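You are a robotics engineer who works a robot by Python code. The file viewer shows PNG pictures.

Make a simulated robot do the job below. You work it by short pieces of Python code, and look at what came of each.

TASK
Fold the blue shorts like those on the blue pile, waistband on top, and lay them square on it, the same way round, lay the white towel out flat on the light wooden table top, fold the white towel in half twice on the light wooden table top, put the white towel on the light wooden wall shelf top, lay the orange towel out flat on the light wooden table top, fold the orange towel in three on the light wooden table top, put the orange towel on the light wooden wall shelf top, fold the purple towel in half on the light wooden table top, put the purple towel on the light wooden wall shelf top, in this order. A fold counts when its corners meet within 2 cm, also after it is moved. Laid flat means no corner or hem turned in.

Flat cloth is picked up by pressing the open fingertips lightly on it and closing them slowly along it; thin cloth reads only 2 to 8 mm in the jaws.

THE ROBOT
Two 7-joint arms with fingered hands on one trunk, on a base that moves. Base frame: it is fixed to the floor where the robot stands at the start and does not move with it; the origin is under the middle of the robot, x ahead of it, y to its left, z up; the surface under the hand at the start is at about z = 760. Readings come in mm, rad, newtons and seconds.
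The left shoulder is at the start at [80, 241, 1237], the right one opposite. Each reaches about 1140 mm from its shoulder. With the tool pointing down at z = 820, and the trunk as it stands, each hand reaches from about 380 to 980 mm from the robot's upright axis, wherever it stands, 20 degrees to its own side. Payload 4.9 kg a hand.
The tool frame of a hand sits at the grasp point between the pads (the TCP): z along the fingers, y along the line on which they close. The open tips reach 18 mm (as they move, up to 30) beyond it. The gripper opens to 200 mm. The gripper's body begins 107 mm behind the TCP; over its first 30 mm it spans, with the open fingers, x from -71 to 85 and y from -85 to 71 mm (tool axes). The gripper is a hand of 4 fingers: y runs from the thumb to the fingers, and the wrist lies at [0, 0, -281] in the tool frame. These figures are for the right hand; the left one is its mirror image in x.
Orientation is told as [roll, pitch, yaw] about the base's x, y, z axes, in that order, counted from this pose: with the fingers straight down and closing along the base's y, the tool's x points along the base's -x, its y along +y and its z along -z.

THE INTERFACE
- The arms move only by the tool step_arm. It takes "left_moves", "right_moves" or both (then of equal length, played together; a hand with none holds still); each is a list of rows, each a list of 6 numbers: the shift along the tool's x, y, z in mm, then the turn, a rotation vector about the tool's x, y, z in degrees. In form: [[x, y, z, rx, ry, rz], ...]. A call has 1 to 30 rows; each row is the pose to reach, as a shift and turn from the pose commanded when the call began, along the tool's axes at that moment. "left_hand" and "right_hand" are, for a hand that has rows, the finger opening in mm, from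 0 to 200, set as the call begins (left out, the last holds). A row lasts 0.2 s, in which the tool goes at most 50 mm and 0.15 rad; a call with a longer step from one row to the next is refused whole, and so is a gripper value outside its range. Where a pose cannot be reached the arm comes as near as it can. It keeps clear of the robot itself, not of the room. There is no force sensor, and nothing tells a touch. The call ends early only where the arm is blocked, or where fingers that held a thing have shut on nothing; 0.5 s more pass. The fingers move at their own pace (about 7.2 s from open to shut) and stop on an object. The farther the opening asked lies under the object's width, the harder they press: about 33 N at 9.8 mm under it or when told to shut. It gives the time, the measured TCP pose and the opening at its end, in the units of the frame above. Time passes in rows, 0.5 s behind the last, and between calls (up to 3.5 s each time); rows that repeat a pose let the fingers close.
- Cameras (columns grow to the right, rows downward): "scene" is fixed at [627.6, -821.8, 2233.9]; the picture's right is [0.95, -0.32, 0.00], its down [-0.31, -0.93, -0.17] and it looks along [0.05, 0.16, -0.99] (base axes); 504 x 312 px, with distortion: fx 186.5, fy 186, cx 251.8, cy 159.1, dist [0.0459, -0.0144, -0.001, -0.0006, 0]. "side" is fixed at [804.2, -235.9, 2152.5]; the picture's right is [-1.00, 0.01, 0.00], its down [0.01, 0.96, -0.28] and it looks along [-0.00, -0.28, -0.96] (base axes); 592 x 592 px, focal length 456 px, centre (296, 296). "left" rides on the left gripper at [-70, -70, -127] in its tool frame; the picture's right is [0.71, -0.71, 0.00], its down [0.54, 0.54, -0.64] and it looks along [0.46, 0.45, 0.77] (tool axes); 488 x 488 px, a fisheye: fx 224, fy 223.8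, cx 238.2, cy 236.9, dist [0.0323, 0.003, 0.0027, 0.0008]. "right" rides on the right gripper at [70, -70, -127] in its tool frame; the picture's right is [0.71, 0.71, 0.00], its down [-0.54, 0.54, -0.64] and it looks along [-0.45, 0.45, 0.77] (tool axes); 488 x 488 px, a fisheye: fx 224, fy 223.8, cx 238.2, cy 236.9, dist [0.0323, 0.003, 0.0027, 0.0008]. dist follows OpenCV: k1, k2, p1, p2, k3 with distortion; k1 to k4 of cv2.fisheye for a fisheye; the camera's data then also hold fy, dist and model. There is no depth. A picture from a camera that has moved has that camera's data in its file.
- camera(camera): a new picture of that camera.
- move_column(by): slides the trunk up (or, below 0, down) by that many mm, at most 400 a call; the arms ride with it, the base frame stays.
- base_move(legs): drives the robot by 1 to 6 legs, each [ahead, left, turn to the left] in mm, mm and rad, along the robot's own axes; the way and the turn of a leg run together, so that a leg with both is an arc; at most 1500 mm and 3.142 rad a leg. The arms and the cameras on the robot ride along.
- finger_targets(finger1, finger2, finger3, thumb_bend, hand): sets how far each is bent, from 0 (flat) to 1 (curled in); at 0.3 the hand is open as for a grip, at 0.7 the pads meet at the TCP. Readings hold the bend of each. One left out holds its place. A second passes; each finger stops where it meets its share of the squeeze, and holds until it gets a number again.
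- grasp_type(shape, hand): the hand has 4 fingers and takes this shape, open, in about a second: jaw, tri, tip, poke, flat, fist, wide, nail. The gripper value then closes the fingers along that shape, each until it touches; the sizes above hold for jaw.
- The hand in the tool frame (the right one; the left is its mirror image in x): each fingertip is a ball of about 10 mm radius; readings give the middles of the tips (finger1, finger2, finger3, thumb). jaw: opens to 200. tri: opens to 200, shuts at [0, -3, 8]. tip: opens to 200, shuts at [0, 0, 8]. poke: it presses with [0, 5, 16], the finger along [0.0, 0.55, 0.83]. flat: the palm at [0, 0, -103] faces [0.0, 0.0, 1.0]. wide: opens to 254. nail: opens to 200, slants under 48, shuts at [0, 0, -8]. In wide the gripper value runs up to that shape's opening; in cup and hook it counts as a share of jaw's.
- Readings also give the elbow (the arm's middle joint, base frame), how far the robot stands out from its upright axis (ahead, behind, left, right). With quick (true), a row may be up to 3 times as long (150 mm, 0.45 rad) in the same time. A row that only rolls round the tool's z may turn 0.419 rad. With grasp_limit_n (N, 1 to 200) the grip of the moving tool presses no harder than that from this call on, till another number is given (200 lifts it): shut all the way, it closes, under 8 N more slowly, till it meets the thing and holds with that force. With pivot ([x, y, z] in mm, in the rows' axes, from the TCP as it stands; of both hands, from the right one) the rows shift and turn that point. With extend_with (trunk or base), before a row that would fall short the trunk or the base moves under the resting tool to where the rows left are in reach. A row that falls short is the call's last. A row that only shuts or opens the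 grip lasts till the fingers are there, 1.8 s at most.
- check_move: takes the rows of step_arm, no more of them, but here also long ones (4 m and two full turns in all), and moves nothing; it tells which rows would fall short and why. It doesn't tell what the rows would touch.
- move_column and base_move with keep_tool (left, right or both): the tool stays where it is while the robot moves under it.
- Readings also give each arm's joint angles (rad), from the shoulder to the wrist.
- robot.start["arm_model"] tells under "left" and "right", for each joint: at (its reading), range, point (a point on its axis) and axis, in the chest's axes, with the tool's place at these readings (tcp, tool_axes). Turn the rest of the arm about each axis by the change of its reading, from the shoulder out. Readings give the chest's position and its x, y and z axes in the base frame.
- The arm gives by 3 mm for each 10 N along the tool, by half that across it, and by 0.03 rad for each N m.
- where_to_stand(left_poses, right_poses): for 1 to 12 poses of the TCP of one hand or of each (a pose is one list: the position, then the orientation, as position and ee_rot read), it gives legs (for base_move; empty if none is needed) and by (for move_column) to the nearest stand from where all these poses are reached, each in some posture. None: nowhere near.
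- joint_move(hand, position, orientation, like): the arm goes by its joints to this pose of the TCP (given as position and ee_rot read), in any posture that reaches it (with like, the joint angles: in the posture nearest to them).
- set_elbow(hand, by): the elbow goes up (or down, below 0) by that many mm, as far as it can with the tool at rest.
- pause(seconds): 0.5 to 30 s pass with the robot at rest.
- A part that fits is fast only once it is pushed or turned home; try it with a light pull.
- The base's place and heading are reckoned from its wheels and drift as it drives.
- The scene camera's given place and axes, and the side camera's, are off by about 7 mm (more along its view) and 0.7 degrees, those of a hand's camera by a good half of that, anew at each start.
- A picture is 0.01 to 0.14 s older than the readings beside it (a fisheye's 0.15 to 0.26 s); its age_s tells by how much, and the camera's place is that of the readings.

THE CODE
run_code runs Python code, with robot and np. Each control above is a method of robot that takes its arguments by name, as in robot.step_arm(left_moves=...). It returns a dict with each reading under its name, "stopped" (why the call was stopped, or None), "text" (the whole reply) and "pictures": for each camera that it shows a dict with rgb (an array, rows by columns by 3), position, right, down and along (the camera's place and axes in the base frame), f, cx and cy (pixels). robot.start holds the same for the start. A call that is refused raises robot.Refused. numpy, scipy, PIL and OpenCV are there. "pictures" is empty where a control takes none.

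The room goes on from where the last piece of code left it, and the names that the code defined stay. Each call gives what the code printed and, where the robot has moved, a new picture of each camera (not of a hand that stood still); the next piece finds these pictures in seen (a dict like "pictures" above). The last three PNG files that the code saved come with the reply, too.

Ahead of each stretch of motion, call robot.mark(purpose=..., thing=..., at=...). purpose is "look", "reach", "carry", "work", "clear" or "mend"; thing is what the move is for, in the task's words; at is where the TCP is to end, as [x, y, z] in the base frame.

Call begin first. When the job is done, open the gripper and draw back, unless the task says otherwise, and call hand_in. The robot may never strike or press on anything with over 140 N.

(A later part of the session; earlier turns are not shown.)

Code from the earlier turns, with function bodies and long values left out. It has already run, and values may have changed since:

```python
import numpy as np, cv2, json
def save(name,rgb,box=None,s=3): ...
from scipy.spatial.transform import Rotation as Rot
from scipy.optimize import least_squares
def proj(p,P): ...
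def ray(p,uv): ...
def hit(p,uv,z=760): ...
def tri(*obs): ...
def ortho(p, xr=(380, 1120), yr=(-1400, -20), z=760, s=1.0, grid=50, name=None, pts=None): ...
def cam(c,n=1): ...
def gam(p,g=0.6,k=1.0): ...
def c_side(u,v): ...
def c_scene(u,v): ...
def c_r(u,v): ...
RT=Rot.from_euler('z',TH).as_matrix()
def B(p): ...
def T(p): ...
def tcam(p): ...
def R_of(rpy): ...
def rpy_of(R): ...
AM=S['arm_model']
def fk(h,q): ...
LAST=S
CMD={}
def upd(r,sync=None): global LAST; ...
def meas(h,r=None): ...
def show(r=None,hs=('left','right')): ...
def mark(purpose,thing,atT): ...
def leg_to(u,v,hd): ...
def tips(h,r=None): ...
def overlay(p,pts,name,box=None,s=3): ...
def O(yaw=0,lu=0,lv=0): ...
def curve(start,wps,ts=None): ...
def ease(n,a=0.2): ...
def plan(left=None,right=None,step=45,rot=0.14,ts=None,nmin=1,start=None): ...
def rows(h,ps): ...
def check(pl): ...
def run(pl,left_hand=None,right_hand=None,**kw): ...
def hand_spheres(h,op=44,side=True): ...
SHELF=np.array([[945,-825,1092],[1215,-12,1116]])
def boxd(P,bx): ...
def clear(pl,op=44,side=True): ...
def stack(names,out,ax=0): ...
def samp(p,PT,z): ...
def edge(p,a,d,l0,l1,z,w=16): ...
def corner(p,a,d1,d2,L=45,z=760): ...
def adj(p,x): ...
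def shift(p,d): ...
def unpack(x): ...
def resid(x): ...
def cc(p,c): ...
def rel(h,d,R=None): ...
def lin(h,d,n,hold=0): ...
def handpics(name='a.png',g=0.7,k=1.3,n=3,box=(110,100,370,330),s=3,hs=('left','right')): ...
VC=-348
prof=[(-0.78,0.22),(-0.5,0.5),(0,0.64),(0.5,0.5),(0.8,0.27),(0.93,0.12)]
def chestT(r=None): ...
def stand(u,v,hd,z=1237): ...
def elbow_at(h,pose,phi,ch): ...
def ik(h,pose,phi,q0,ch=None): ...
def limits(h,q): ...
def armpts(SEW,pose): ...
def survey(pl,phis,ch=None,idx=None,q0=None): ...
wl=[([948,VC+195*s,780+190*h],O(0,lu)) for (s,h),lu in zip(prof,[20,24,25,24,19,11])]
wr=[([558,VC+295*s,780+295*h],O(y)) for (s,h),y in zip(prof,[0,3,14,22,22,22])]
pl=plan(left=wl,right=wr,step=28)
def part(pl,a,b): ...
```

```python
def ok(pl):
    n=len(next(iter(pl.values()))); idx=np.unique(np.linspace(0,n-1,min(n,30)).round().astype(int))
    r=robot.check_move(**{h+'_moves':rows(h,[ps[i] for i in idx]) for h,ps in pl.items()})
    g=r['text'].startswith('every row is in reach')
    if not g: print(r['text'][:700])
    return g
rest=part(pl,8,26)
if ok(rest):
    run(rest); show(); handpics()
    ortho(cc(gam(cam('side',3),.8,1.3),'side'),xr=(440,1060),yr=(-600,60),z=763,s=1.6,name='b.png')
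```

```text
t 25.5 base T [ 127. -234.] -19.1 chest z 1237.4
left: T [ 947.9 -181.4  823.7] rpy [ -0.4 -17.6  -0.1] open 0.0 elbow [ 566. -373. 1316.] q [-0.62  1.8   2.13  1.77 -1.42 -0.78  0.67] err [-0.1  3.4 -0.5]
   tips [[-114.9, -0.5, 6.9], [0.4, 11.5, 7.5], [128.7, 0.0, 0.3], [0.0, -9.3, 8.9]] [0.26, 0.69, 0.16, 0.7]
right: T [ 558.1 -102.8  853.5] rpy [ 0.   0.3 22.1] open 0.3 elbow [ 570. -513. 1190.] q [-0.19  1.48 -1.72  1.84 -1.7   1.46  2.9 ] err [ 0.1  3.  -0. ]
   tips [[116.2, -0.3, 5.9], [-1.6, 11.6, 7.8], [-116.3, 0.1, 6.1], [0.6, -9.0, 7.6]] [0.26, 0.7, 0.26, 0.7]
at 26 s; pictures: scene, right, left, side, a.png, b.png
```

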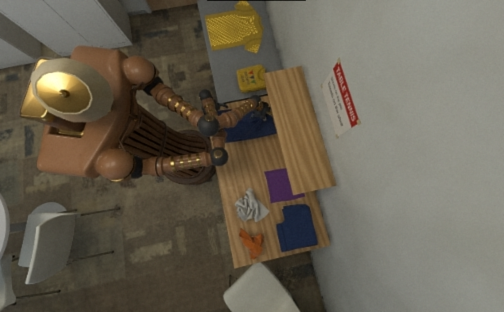

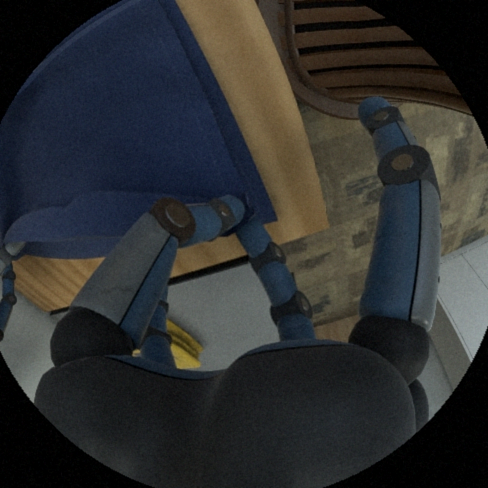

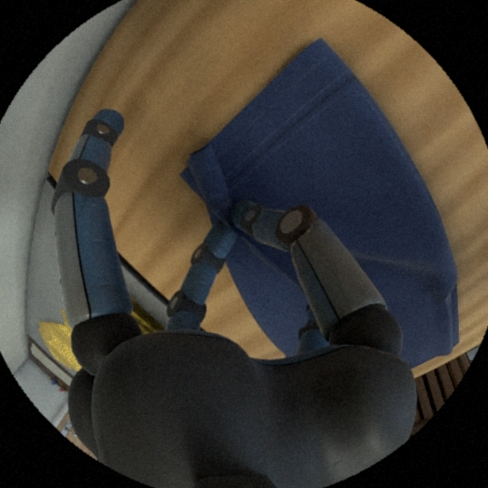

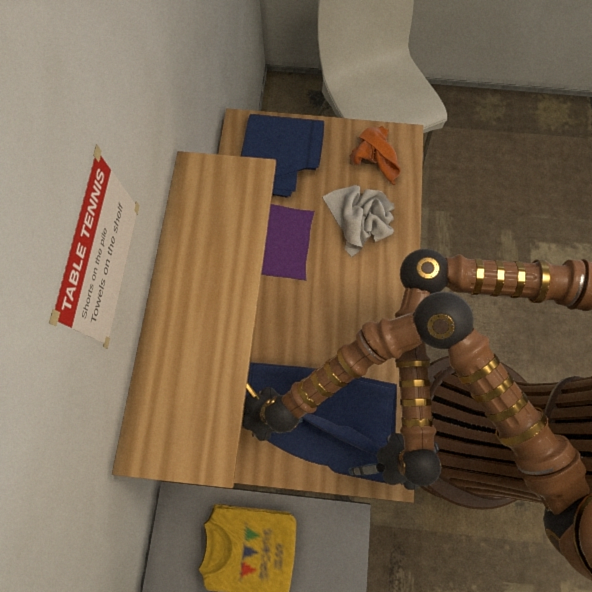

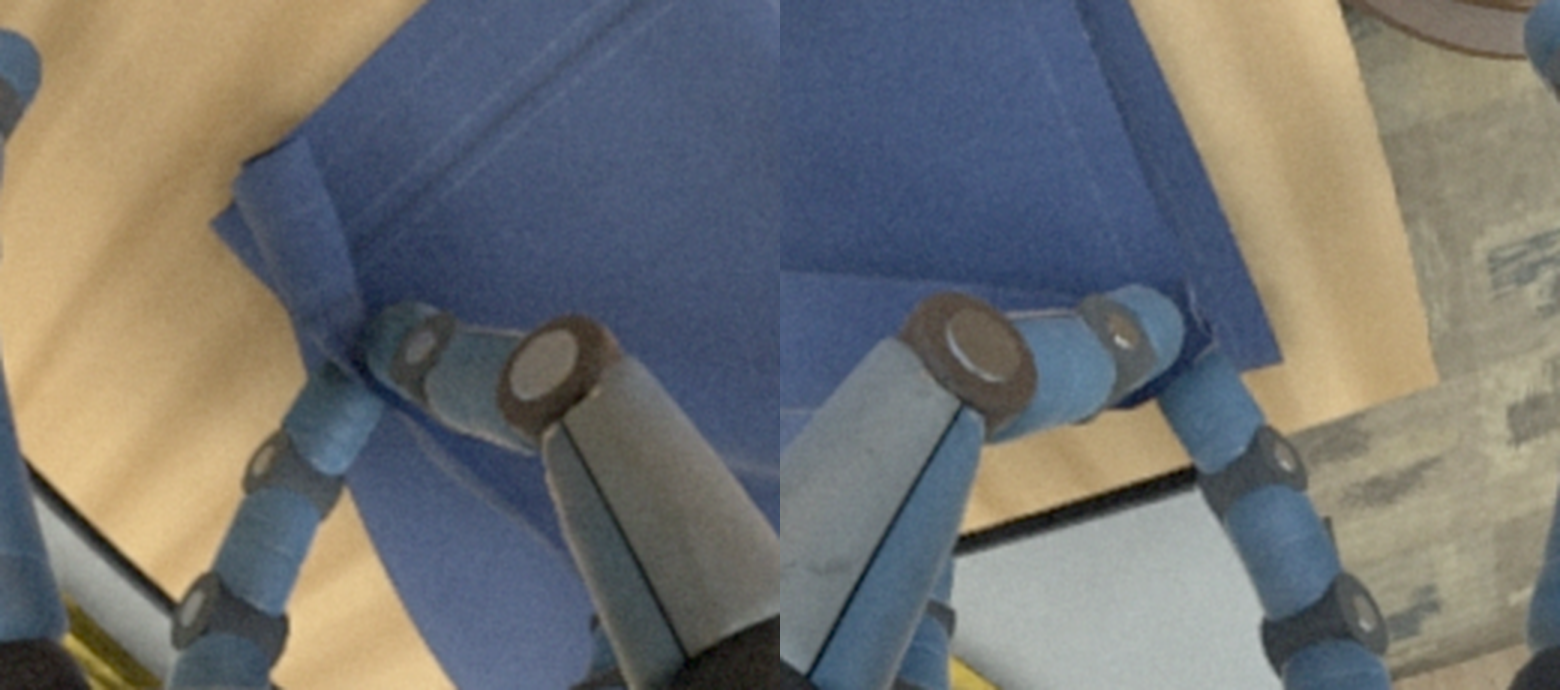

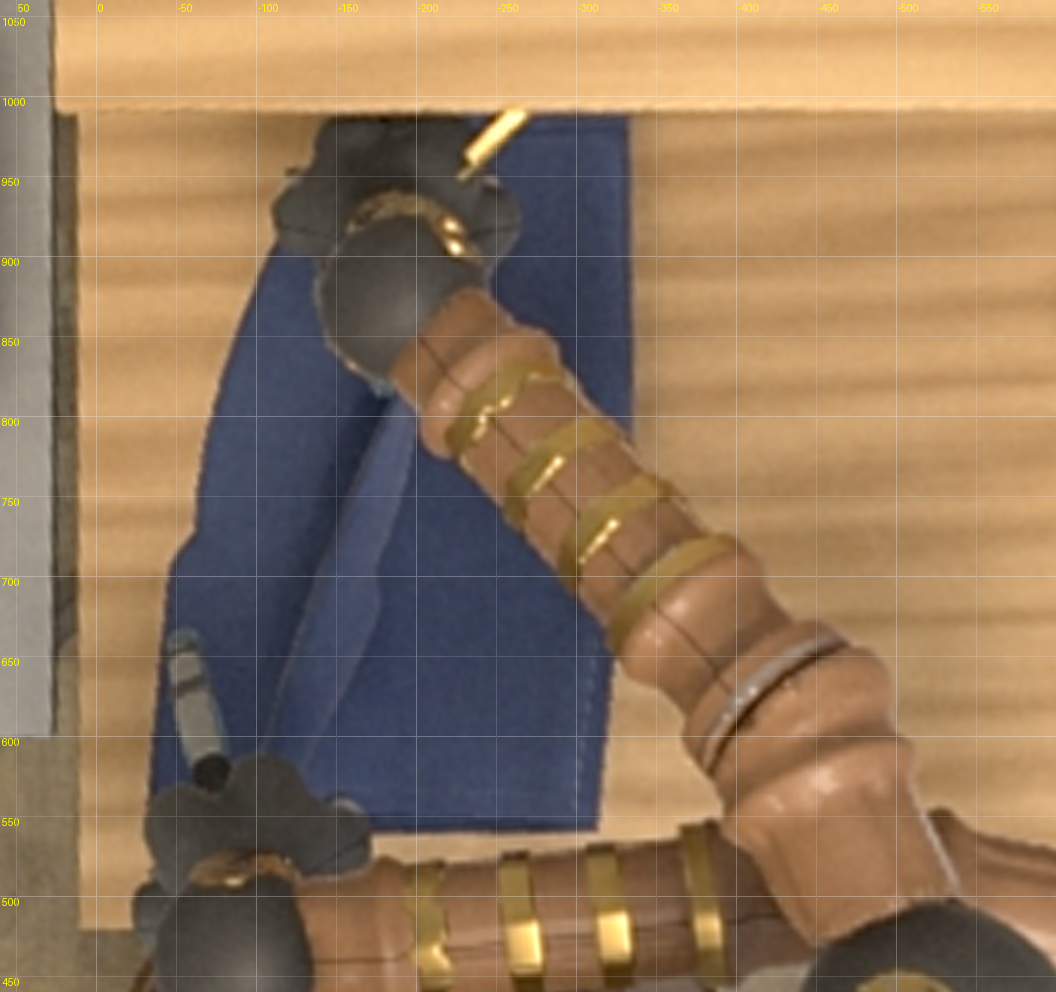

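```python
L3=cam('left',5);R3=cam('right',5)
ortho(cc(gam(L3,0.7,1.4),'left'),xr=(660,1080),yr=(-420,-40),z=768,s=2.5,name='a.png')
ortho(cc(gam(R3,0.7,1.4),'right'),xr=(470,900),yr=(-400,40),z=766,s=2.5,name='b.png')
```

```text
at 26 s; pictures: a.png, b.png
```

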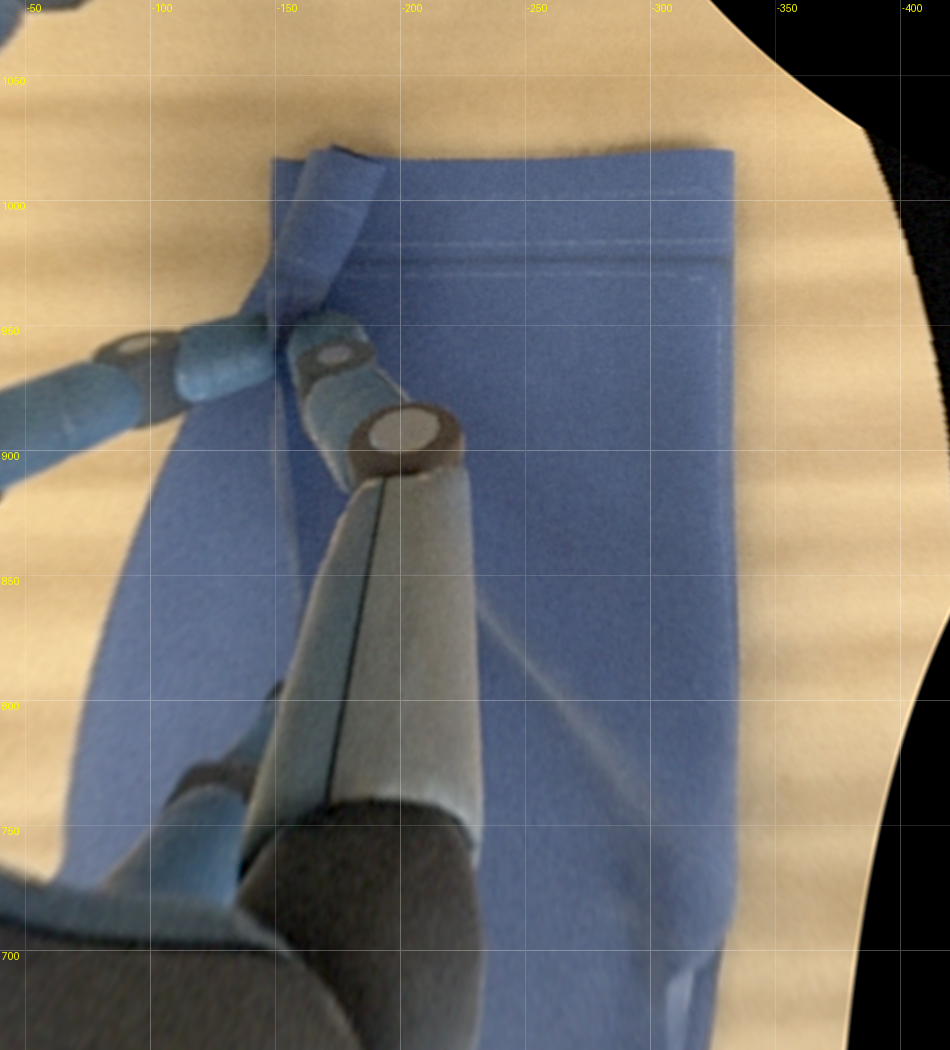

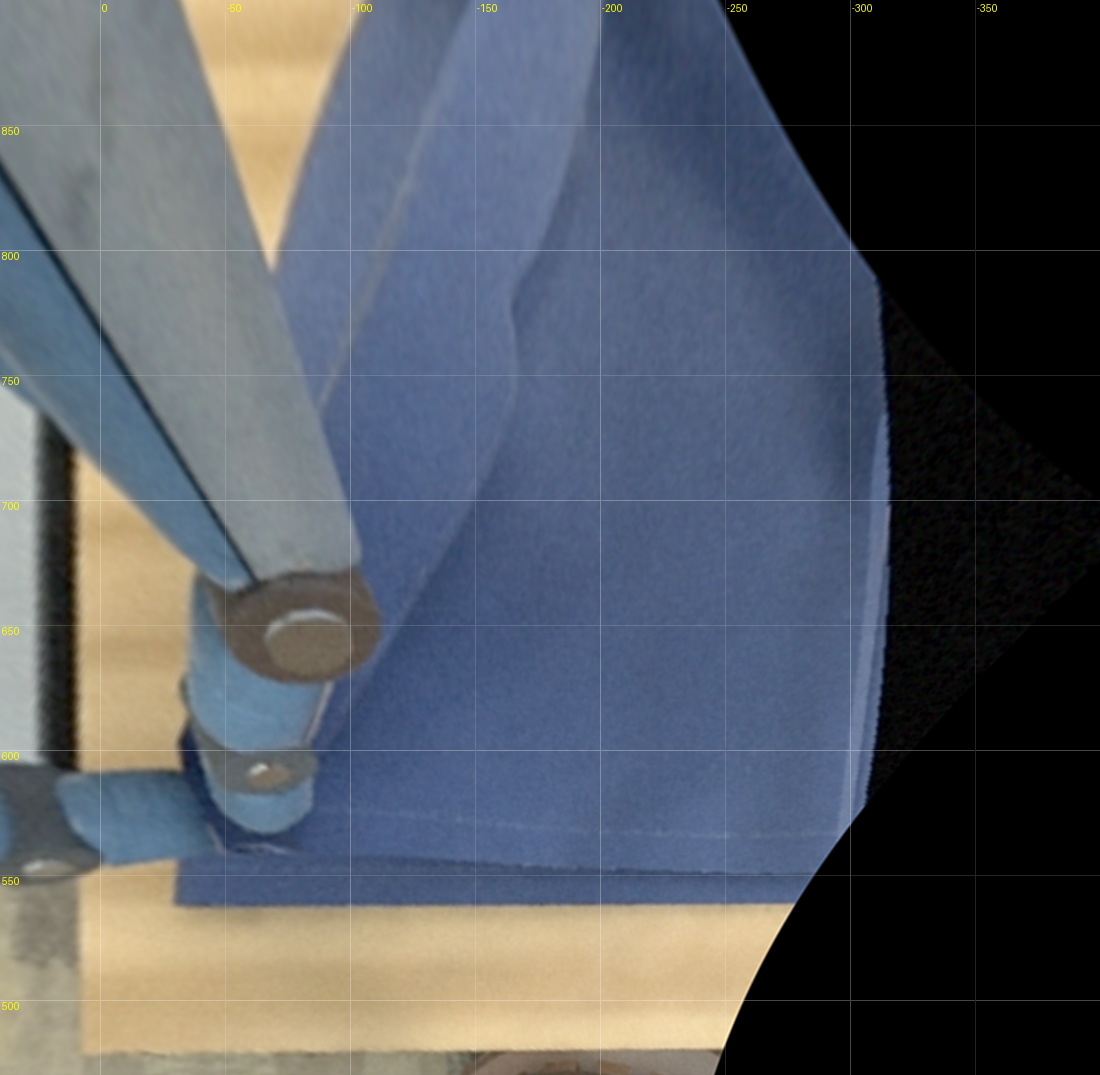

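```python
pl=plan(left=[([948,-255,878],O(0,24)),([947,-222,842],O(0,20)),([946,-198,801],O(0,11))],
        right=[([553,-185,935],O(20)),([552,-145,870],O(21)),([552,-106,798],O(20))],step=22,ts=[0,1.3,2,2.8])
clear(pl,0)
if ok(pl):
    mark('mend','blue shorts',[552,-106,798])
    run(pl); show()
    L3=cam('left',4);R3=cam('right',4)
    ortho(cc(gam(L3,0.7,1.4),'left'),xr=(660,1080),yr=(-420,-40),z=768,s=2.5,name='a.png')
    ortho(cc(gam(R3,0.7,1.4),'right'),xr=(470,900),yr=(-400,40),z=766,s=2.5,name='b.png')
    ortho(cc(gam(cam('side',3),.8,1.3),'side'),xr=(440,1060),yr=(-600,60),z=763,s=1.6,name='c.png')
```

```text
rows 22 {('left', 'shelf'): (12, 21), ('left', 'wall'): (103, 21), ('left', 'low'): (776, 21), ('right', 'shelf'): (282, 9), ('right', 'wall'): (497, 1), ('right', 'low'): (774, 21), 'hh': (162, 21)}
t 30.3 base T [ 127. -234.] -19.1 chest z 1236.4
left: T [ 945.  -194.1  801.5] rpy [  0.  -11.2  -0.2] open 0.0 elbow [ 579. -365. 1302.] q [-0.58  1.77  2.15  1.66 -1.59 -0.83  0.84] err [-1.   3.9  0.5]
   tips [[-114.9, -0.5, 6.9], [0.4, 11.5, 7.5], [128.7, 0.7, 0.5], [0.3, -7.8, 8.0]] [0.26, 0.69, 0.16, 0.7]
right: T [ 552.2 -103.   798.4] rpy [-0.1  0.2 20.1] open 0.3 elbow [ 566. -509. 1159.] q [-0.2   1.42 -1.79  1.82 -1.78  1.4   2.94] err [0.2 3.  0.4]
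   tips [[116.2, -0.3, 5.9], [-1.6, 11.6, 7.8], [-116.3, 0.1, 6.1], [0.6, -9.0, 7.6]] [0.26, 0.7, 0.26, 0.7]
at 31 s; pictures: scene, right, left, side, a.png, b.png, c.png
```

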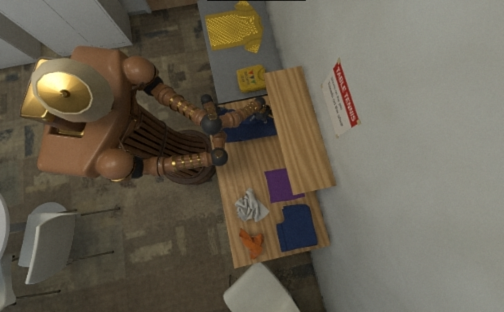

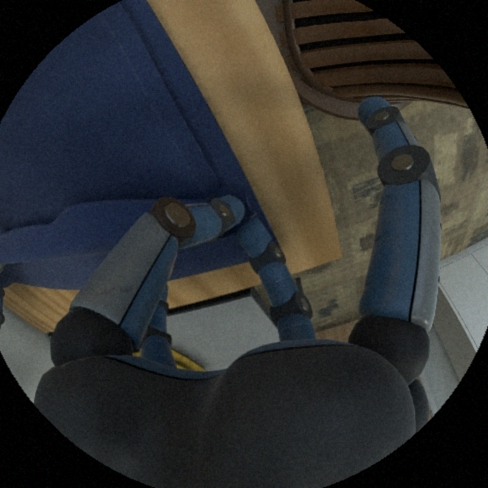

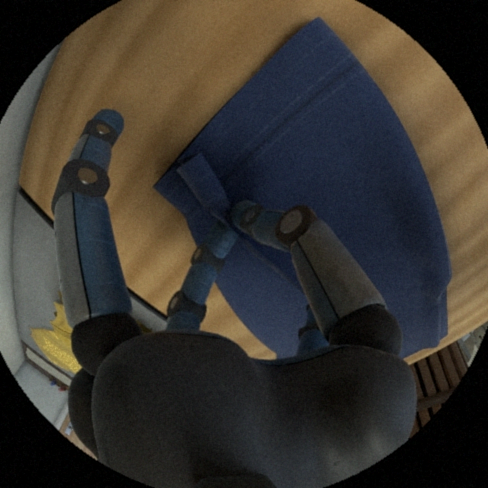

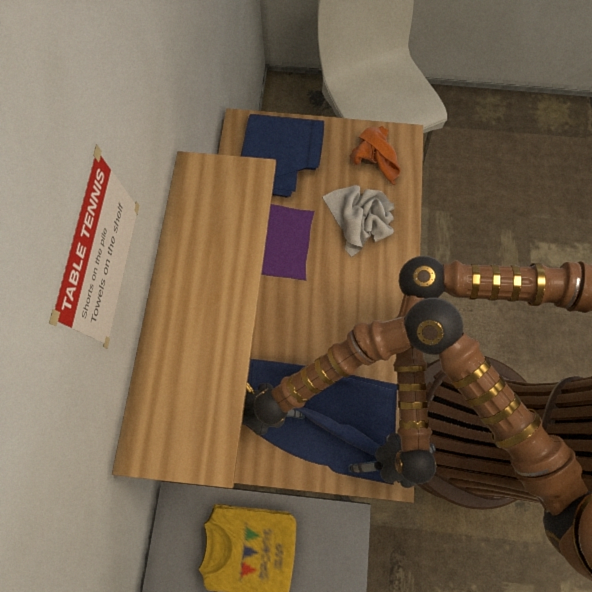

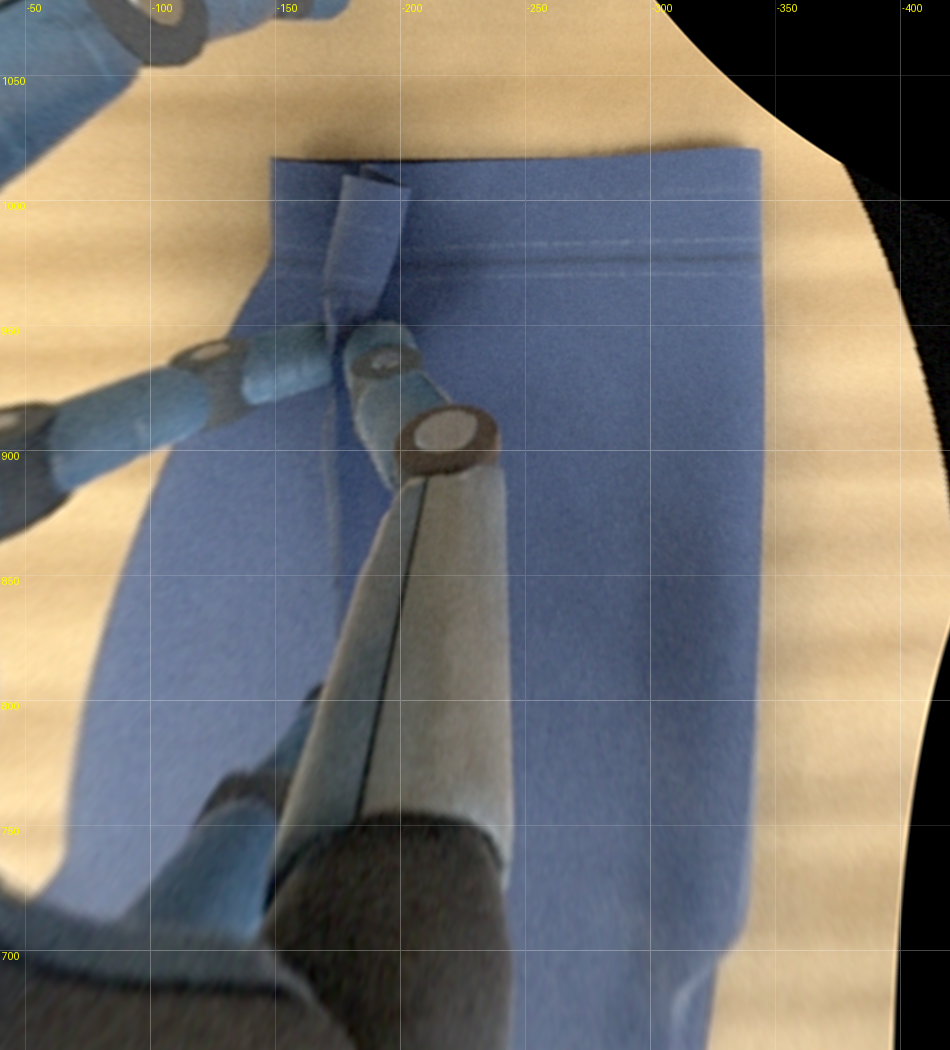

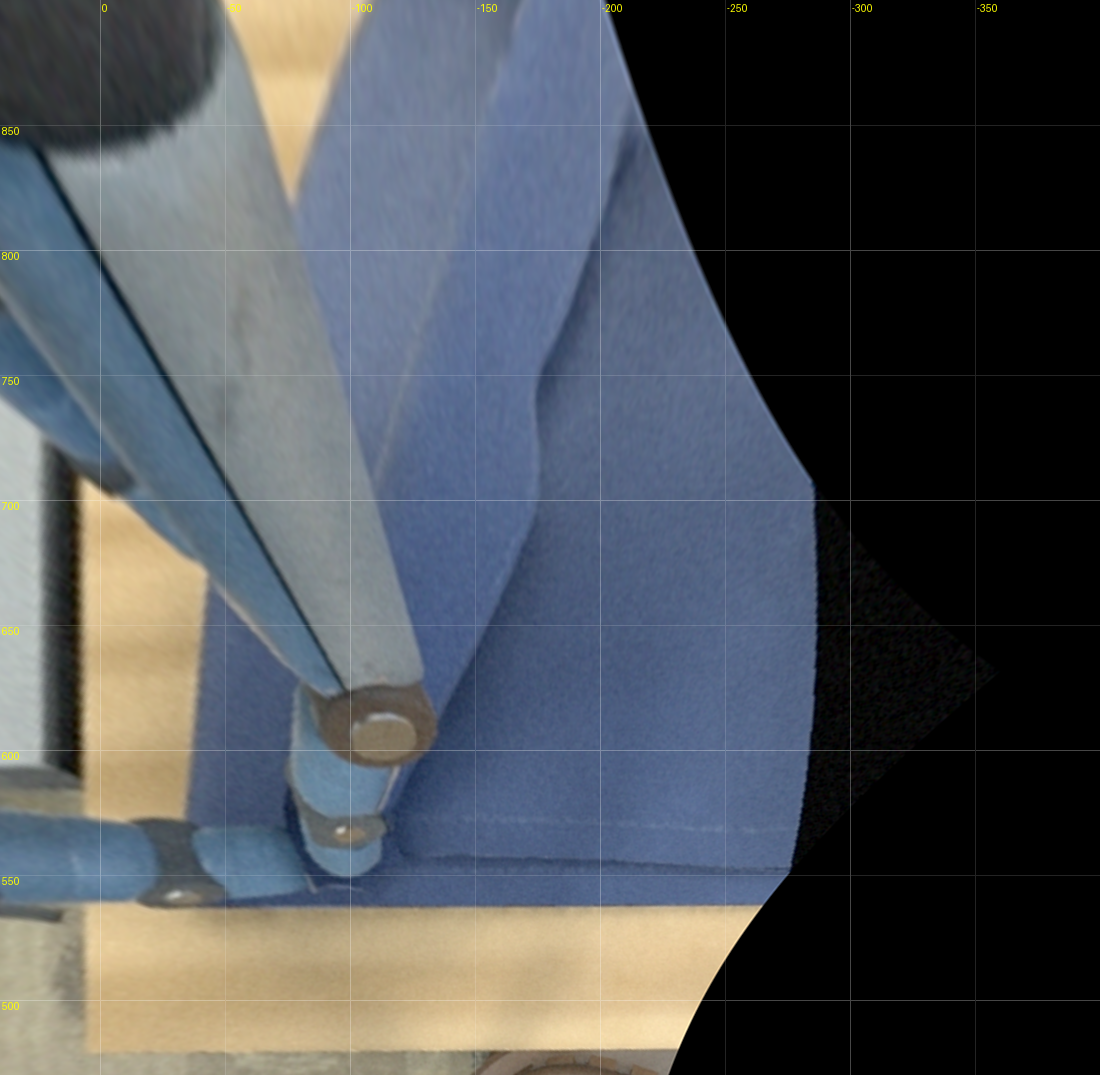

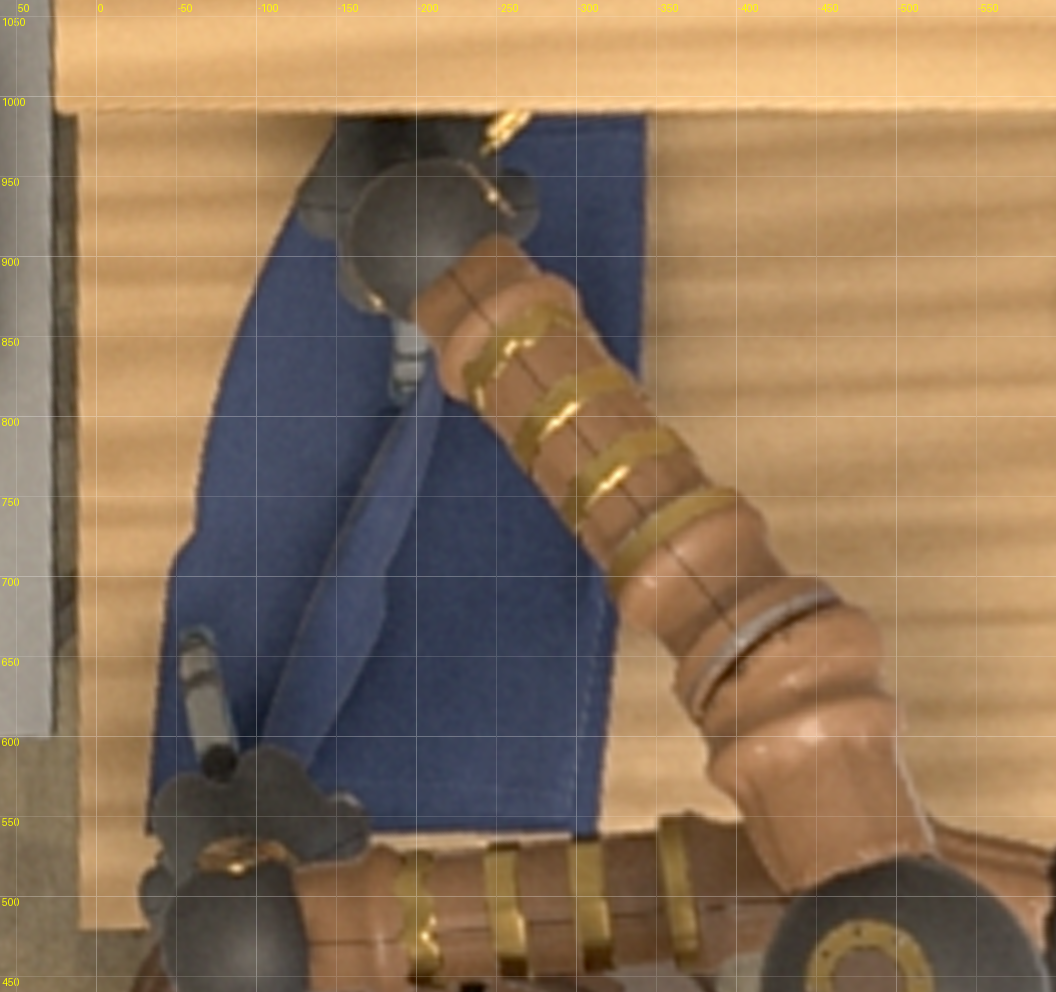

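```python
mark('clear','blue shorts',[550,-98,835])
p,R=CMD['right'];q,Q=CMD['left']
pl=plan(left=[(q+[0,0,0.5],Q),([938,-198,832],O(0,17))],right=[([548,-98,797],R),([548,-98,835],R)],nmin=11,ts=[0,1,2.2])
clear(pl,50)
run(pl,50,50); show()
def three(zl=768):
    L3=cam('left',4);R3=cam('right',4)
    ortho(cc(gam(L3,0.7,1.4),'left'),xr=(660,1080),yr=(-420,-40),z=zl,s=2.5,name='a.png')
    ortho(cc(gam(R3,0.7,1.4),'right'),xr=(470,900),yr=(-400,40),z=766,s=2.5,name='b.png')
    ortho(cc(gam(cam('side',3),.8,1.3),'side'),xr=(440,1060),yr=(-600,60),z=763,s=1.6,name='c.png')
three()
```

```text
rows 11 {('left', 'shelf'): (12, 4), ('left', 'wall'): (103, 0), ('left', 'low'): (776, 1), ('right', 'shelf'): (339, 10), ('right', 'wall'): (501, 0), ('right', 'low'): (773, 1), 'hh': (163, 0)}
t 33.9 base T [ 127. -234.] -19.1 chest z 1237.1
left: T [ 936.4 -196.7  832.3] rpy [  0.1 -17.    0.1] open 50.6 elbow [ 554. -378. 1332.] q [-0.65  1.83  2.14  1.78 -1.47 -0.75  0.72] err [-1.6  1.3  0.3]
   tips [[-145.8, -0.6, -13.2], [-0.4, 35.1, 7.8], [136.7, -0.5, -5.1], [-0.2, -34.8, 8.1]] [0.0, 0.6, 0.08, 0.6]
right: T [546.8 -96.4 835.3] rpy [ 0.   0.3 20.1] open 50.9 elbow [ 570. -505. 1179.] q [-0.21  1.46 -1.74  1.84 -1.73  1.44  2.96] err [-1.2  1.6  0.3]
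   tips [[145.8, 0.2, -13.8], [0.1, 34.5, 7.5], [-142.6, 0.0, -11.4], [0.1, -34.5, 7.9]] [0.0, 0.6, 0.0, 0.6]
at 34 s; pictures: scene, right, left, side, a.png, b.png, c.png
```

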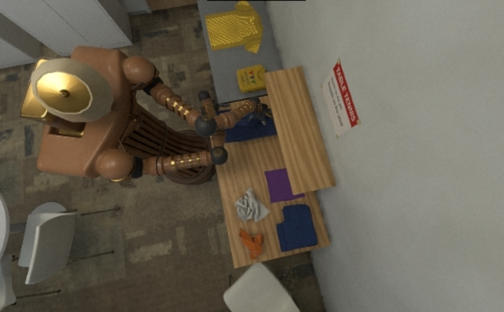

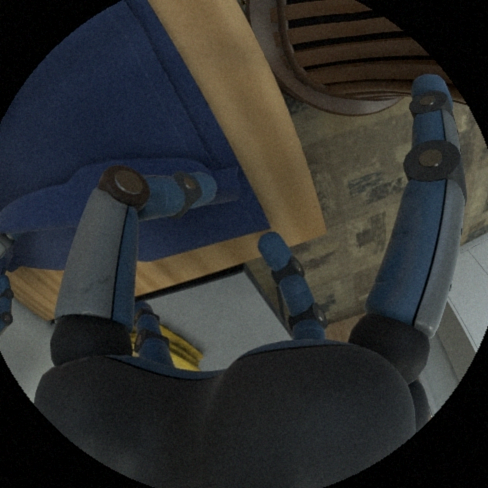

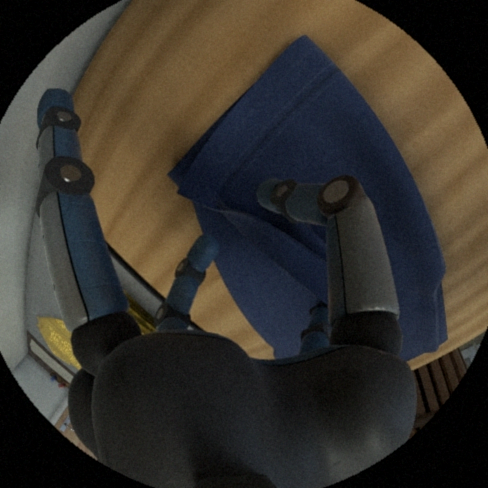

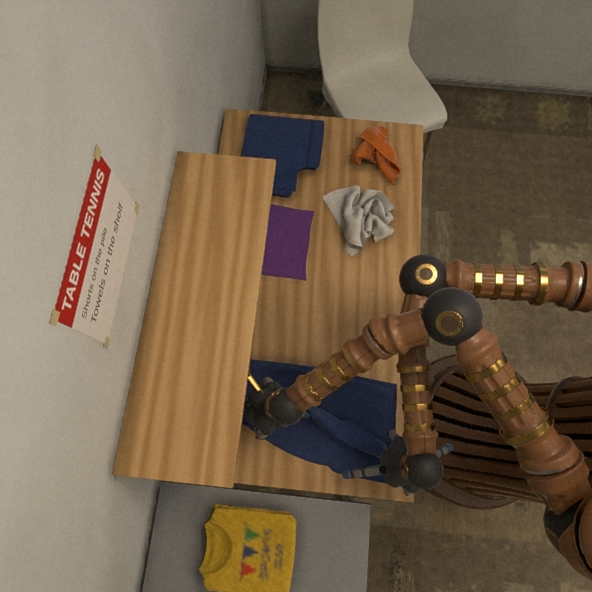

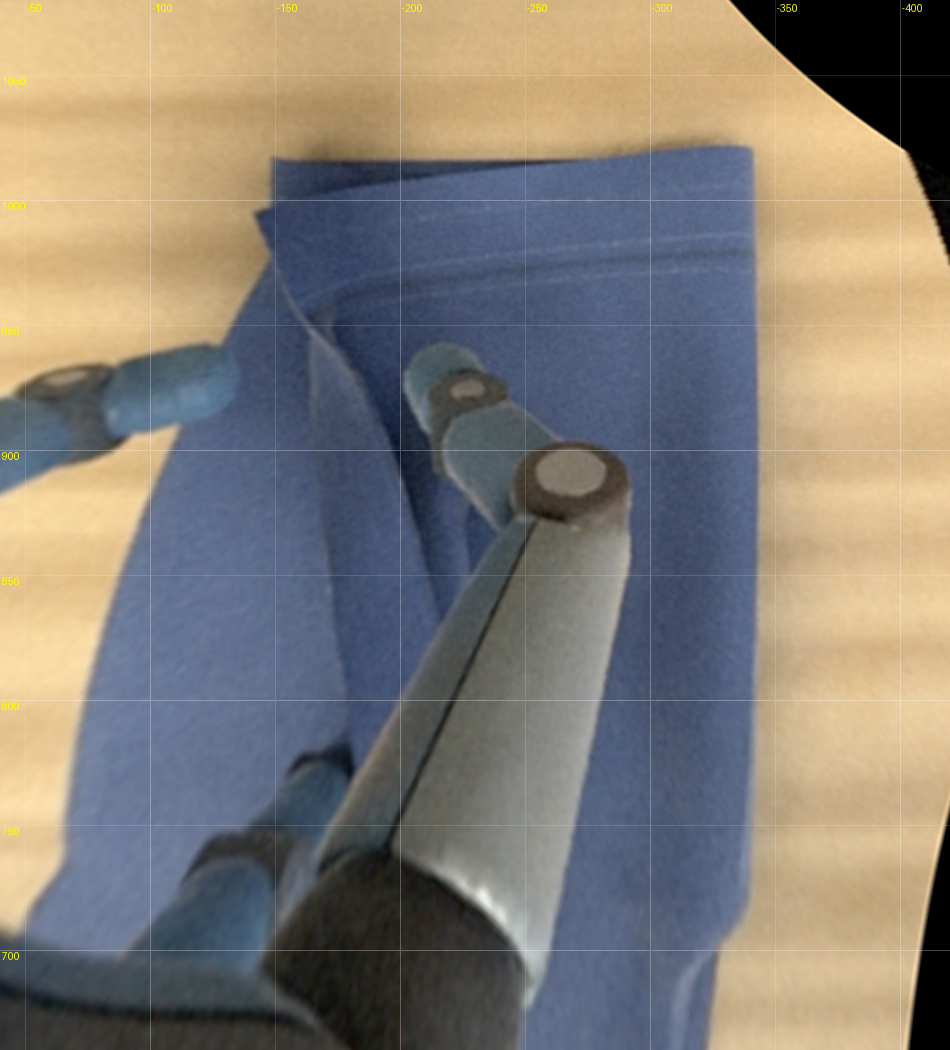

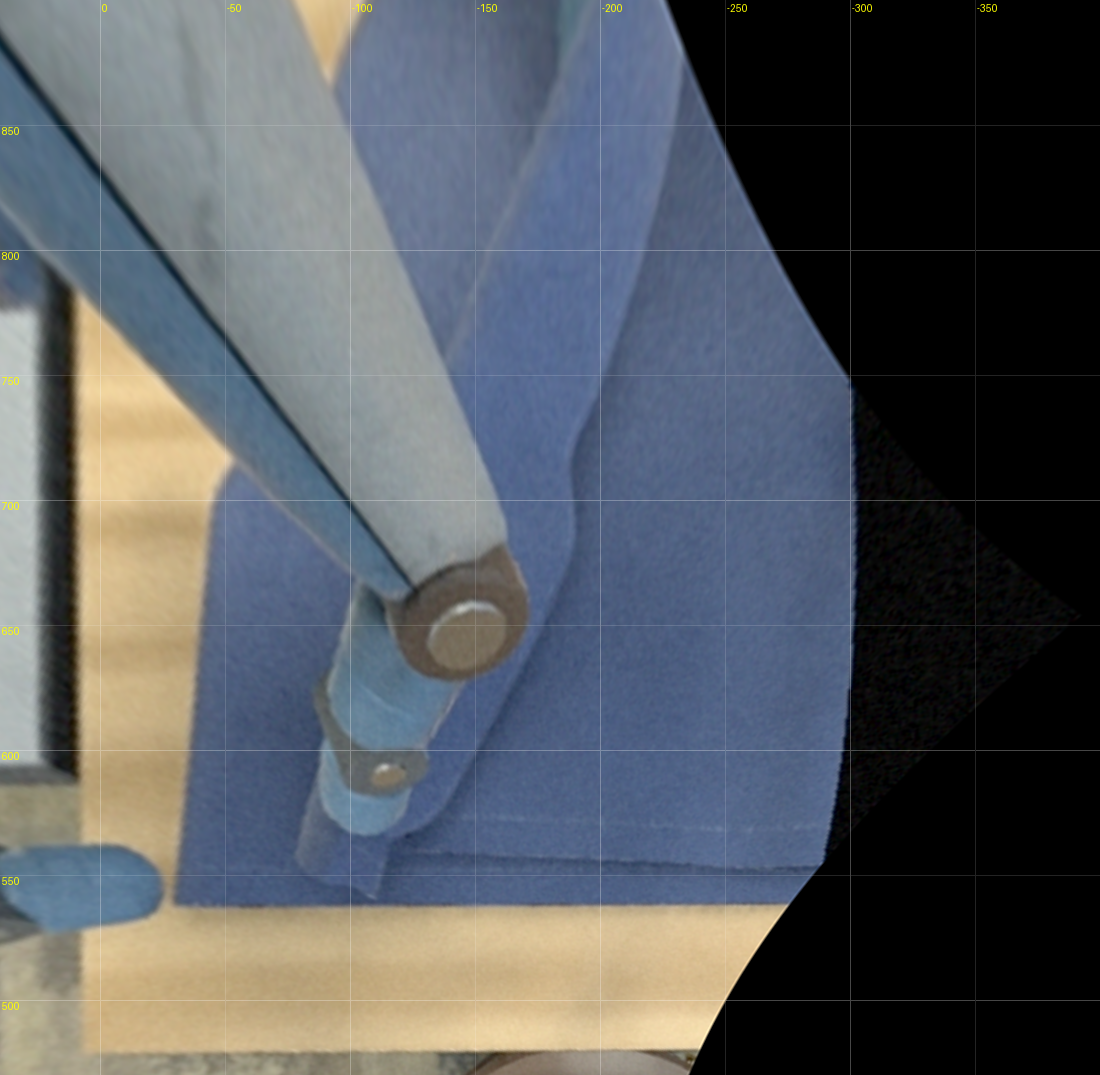

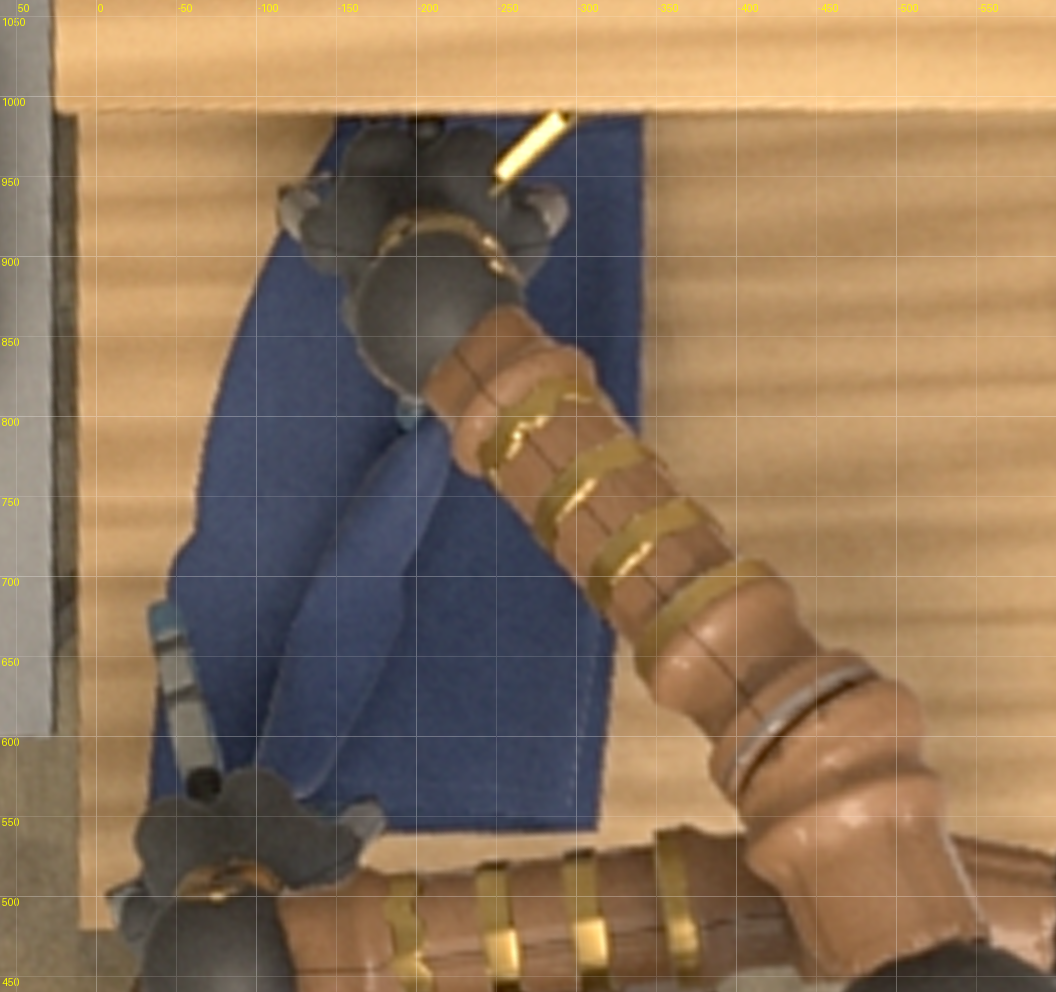

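```python
def bytip(tip,R,loc): return (np.array(tip,float)-R@np.array(loc,float),R)
F2=[0,35,8]
RL=O(0,0,-10);RR=O(30,0,-10)
pl=plan(left=[bytip([850,-215,830],O(0,8,-4),F2),bytip([780,-240,800],RL,F2),bytip([780,-225,778],RL,F2),bytip([795,-180,777],RL,F2),bytip([808,-140,777],RL,F2)],
        right=[bytip([560,-130,825],O(25,0,-4),F2),bytip([570,-172,800],RR,F2),bytip([572,-158,778],RR,F2),bytip([581,-122,777],RR,F2),bytip([590,-88,777],RR,F2)],step=16,ts=[0,60,115,145,195,245])
clear(pl,50)
if ok(pl):
    mark('mend','blue shorts',pl['right'][-1][0])
    run(pl); show(); three()
```

```text
rows 33 {('left', 'shelf'): (48, 0), ('left', 'wall'): (120, 0), ('left', 'low'): (761, 21), ('right', 'shelf'): (295, 32), ('right', 'wall'): (456, 31), ('right', 'low'): (761, 21), 'hh': (15, 27)}
t 41.6 base T [ 127. -234.] -19.1 chest z 1236.2
left: T [ 806.2 -171.8  791.9] rpy [-10.1   0.1   0.2] open 50.9 elbow [ 569. -371. 1309.] q [-0.61  1.78  2.15  1.95 -1.45 -1.1   0.57] err [-1.8  1.3  0.9]
   tips [[-145.8, -0.6, -13.2], [-0.4, 35.1, 7.8], [140.6, 0.0, -7.6], [-0.2, -34.8, 8.1]] [0.0, 0.6, 0.0, 0.59]
right: T [ 606.2 -114.7  790.7] rpy [-8.6  5.  29.7] open 52.2 elbow [ 568. -465. 1175.] q [-0.3   1.46 -1.82  1.6  -1.7   1.5   2.64] err [-1.3  1.8  0.6]
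   tips [[145.8, 0.2, -13.8], [0.1, 34.5, 7.5], [-142.6, 0.0, -11.4], [0.1, -34.5, 7.9]] [0.0, 0.6, 0.0, 0.6]
at 42 s; pictures: scene, right, left, side, a.png, b.png, c.png
```

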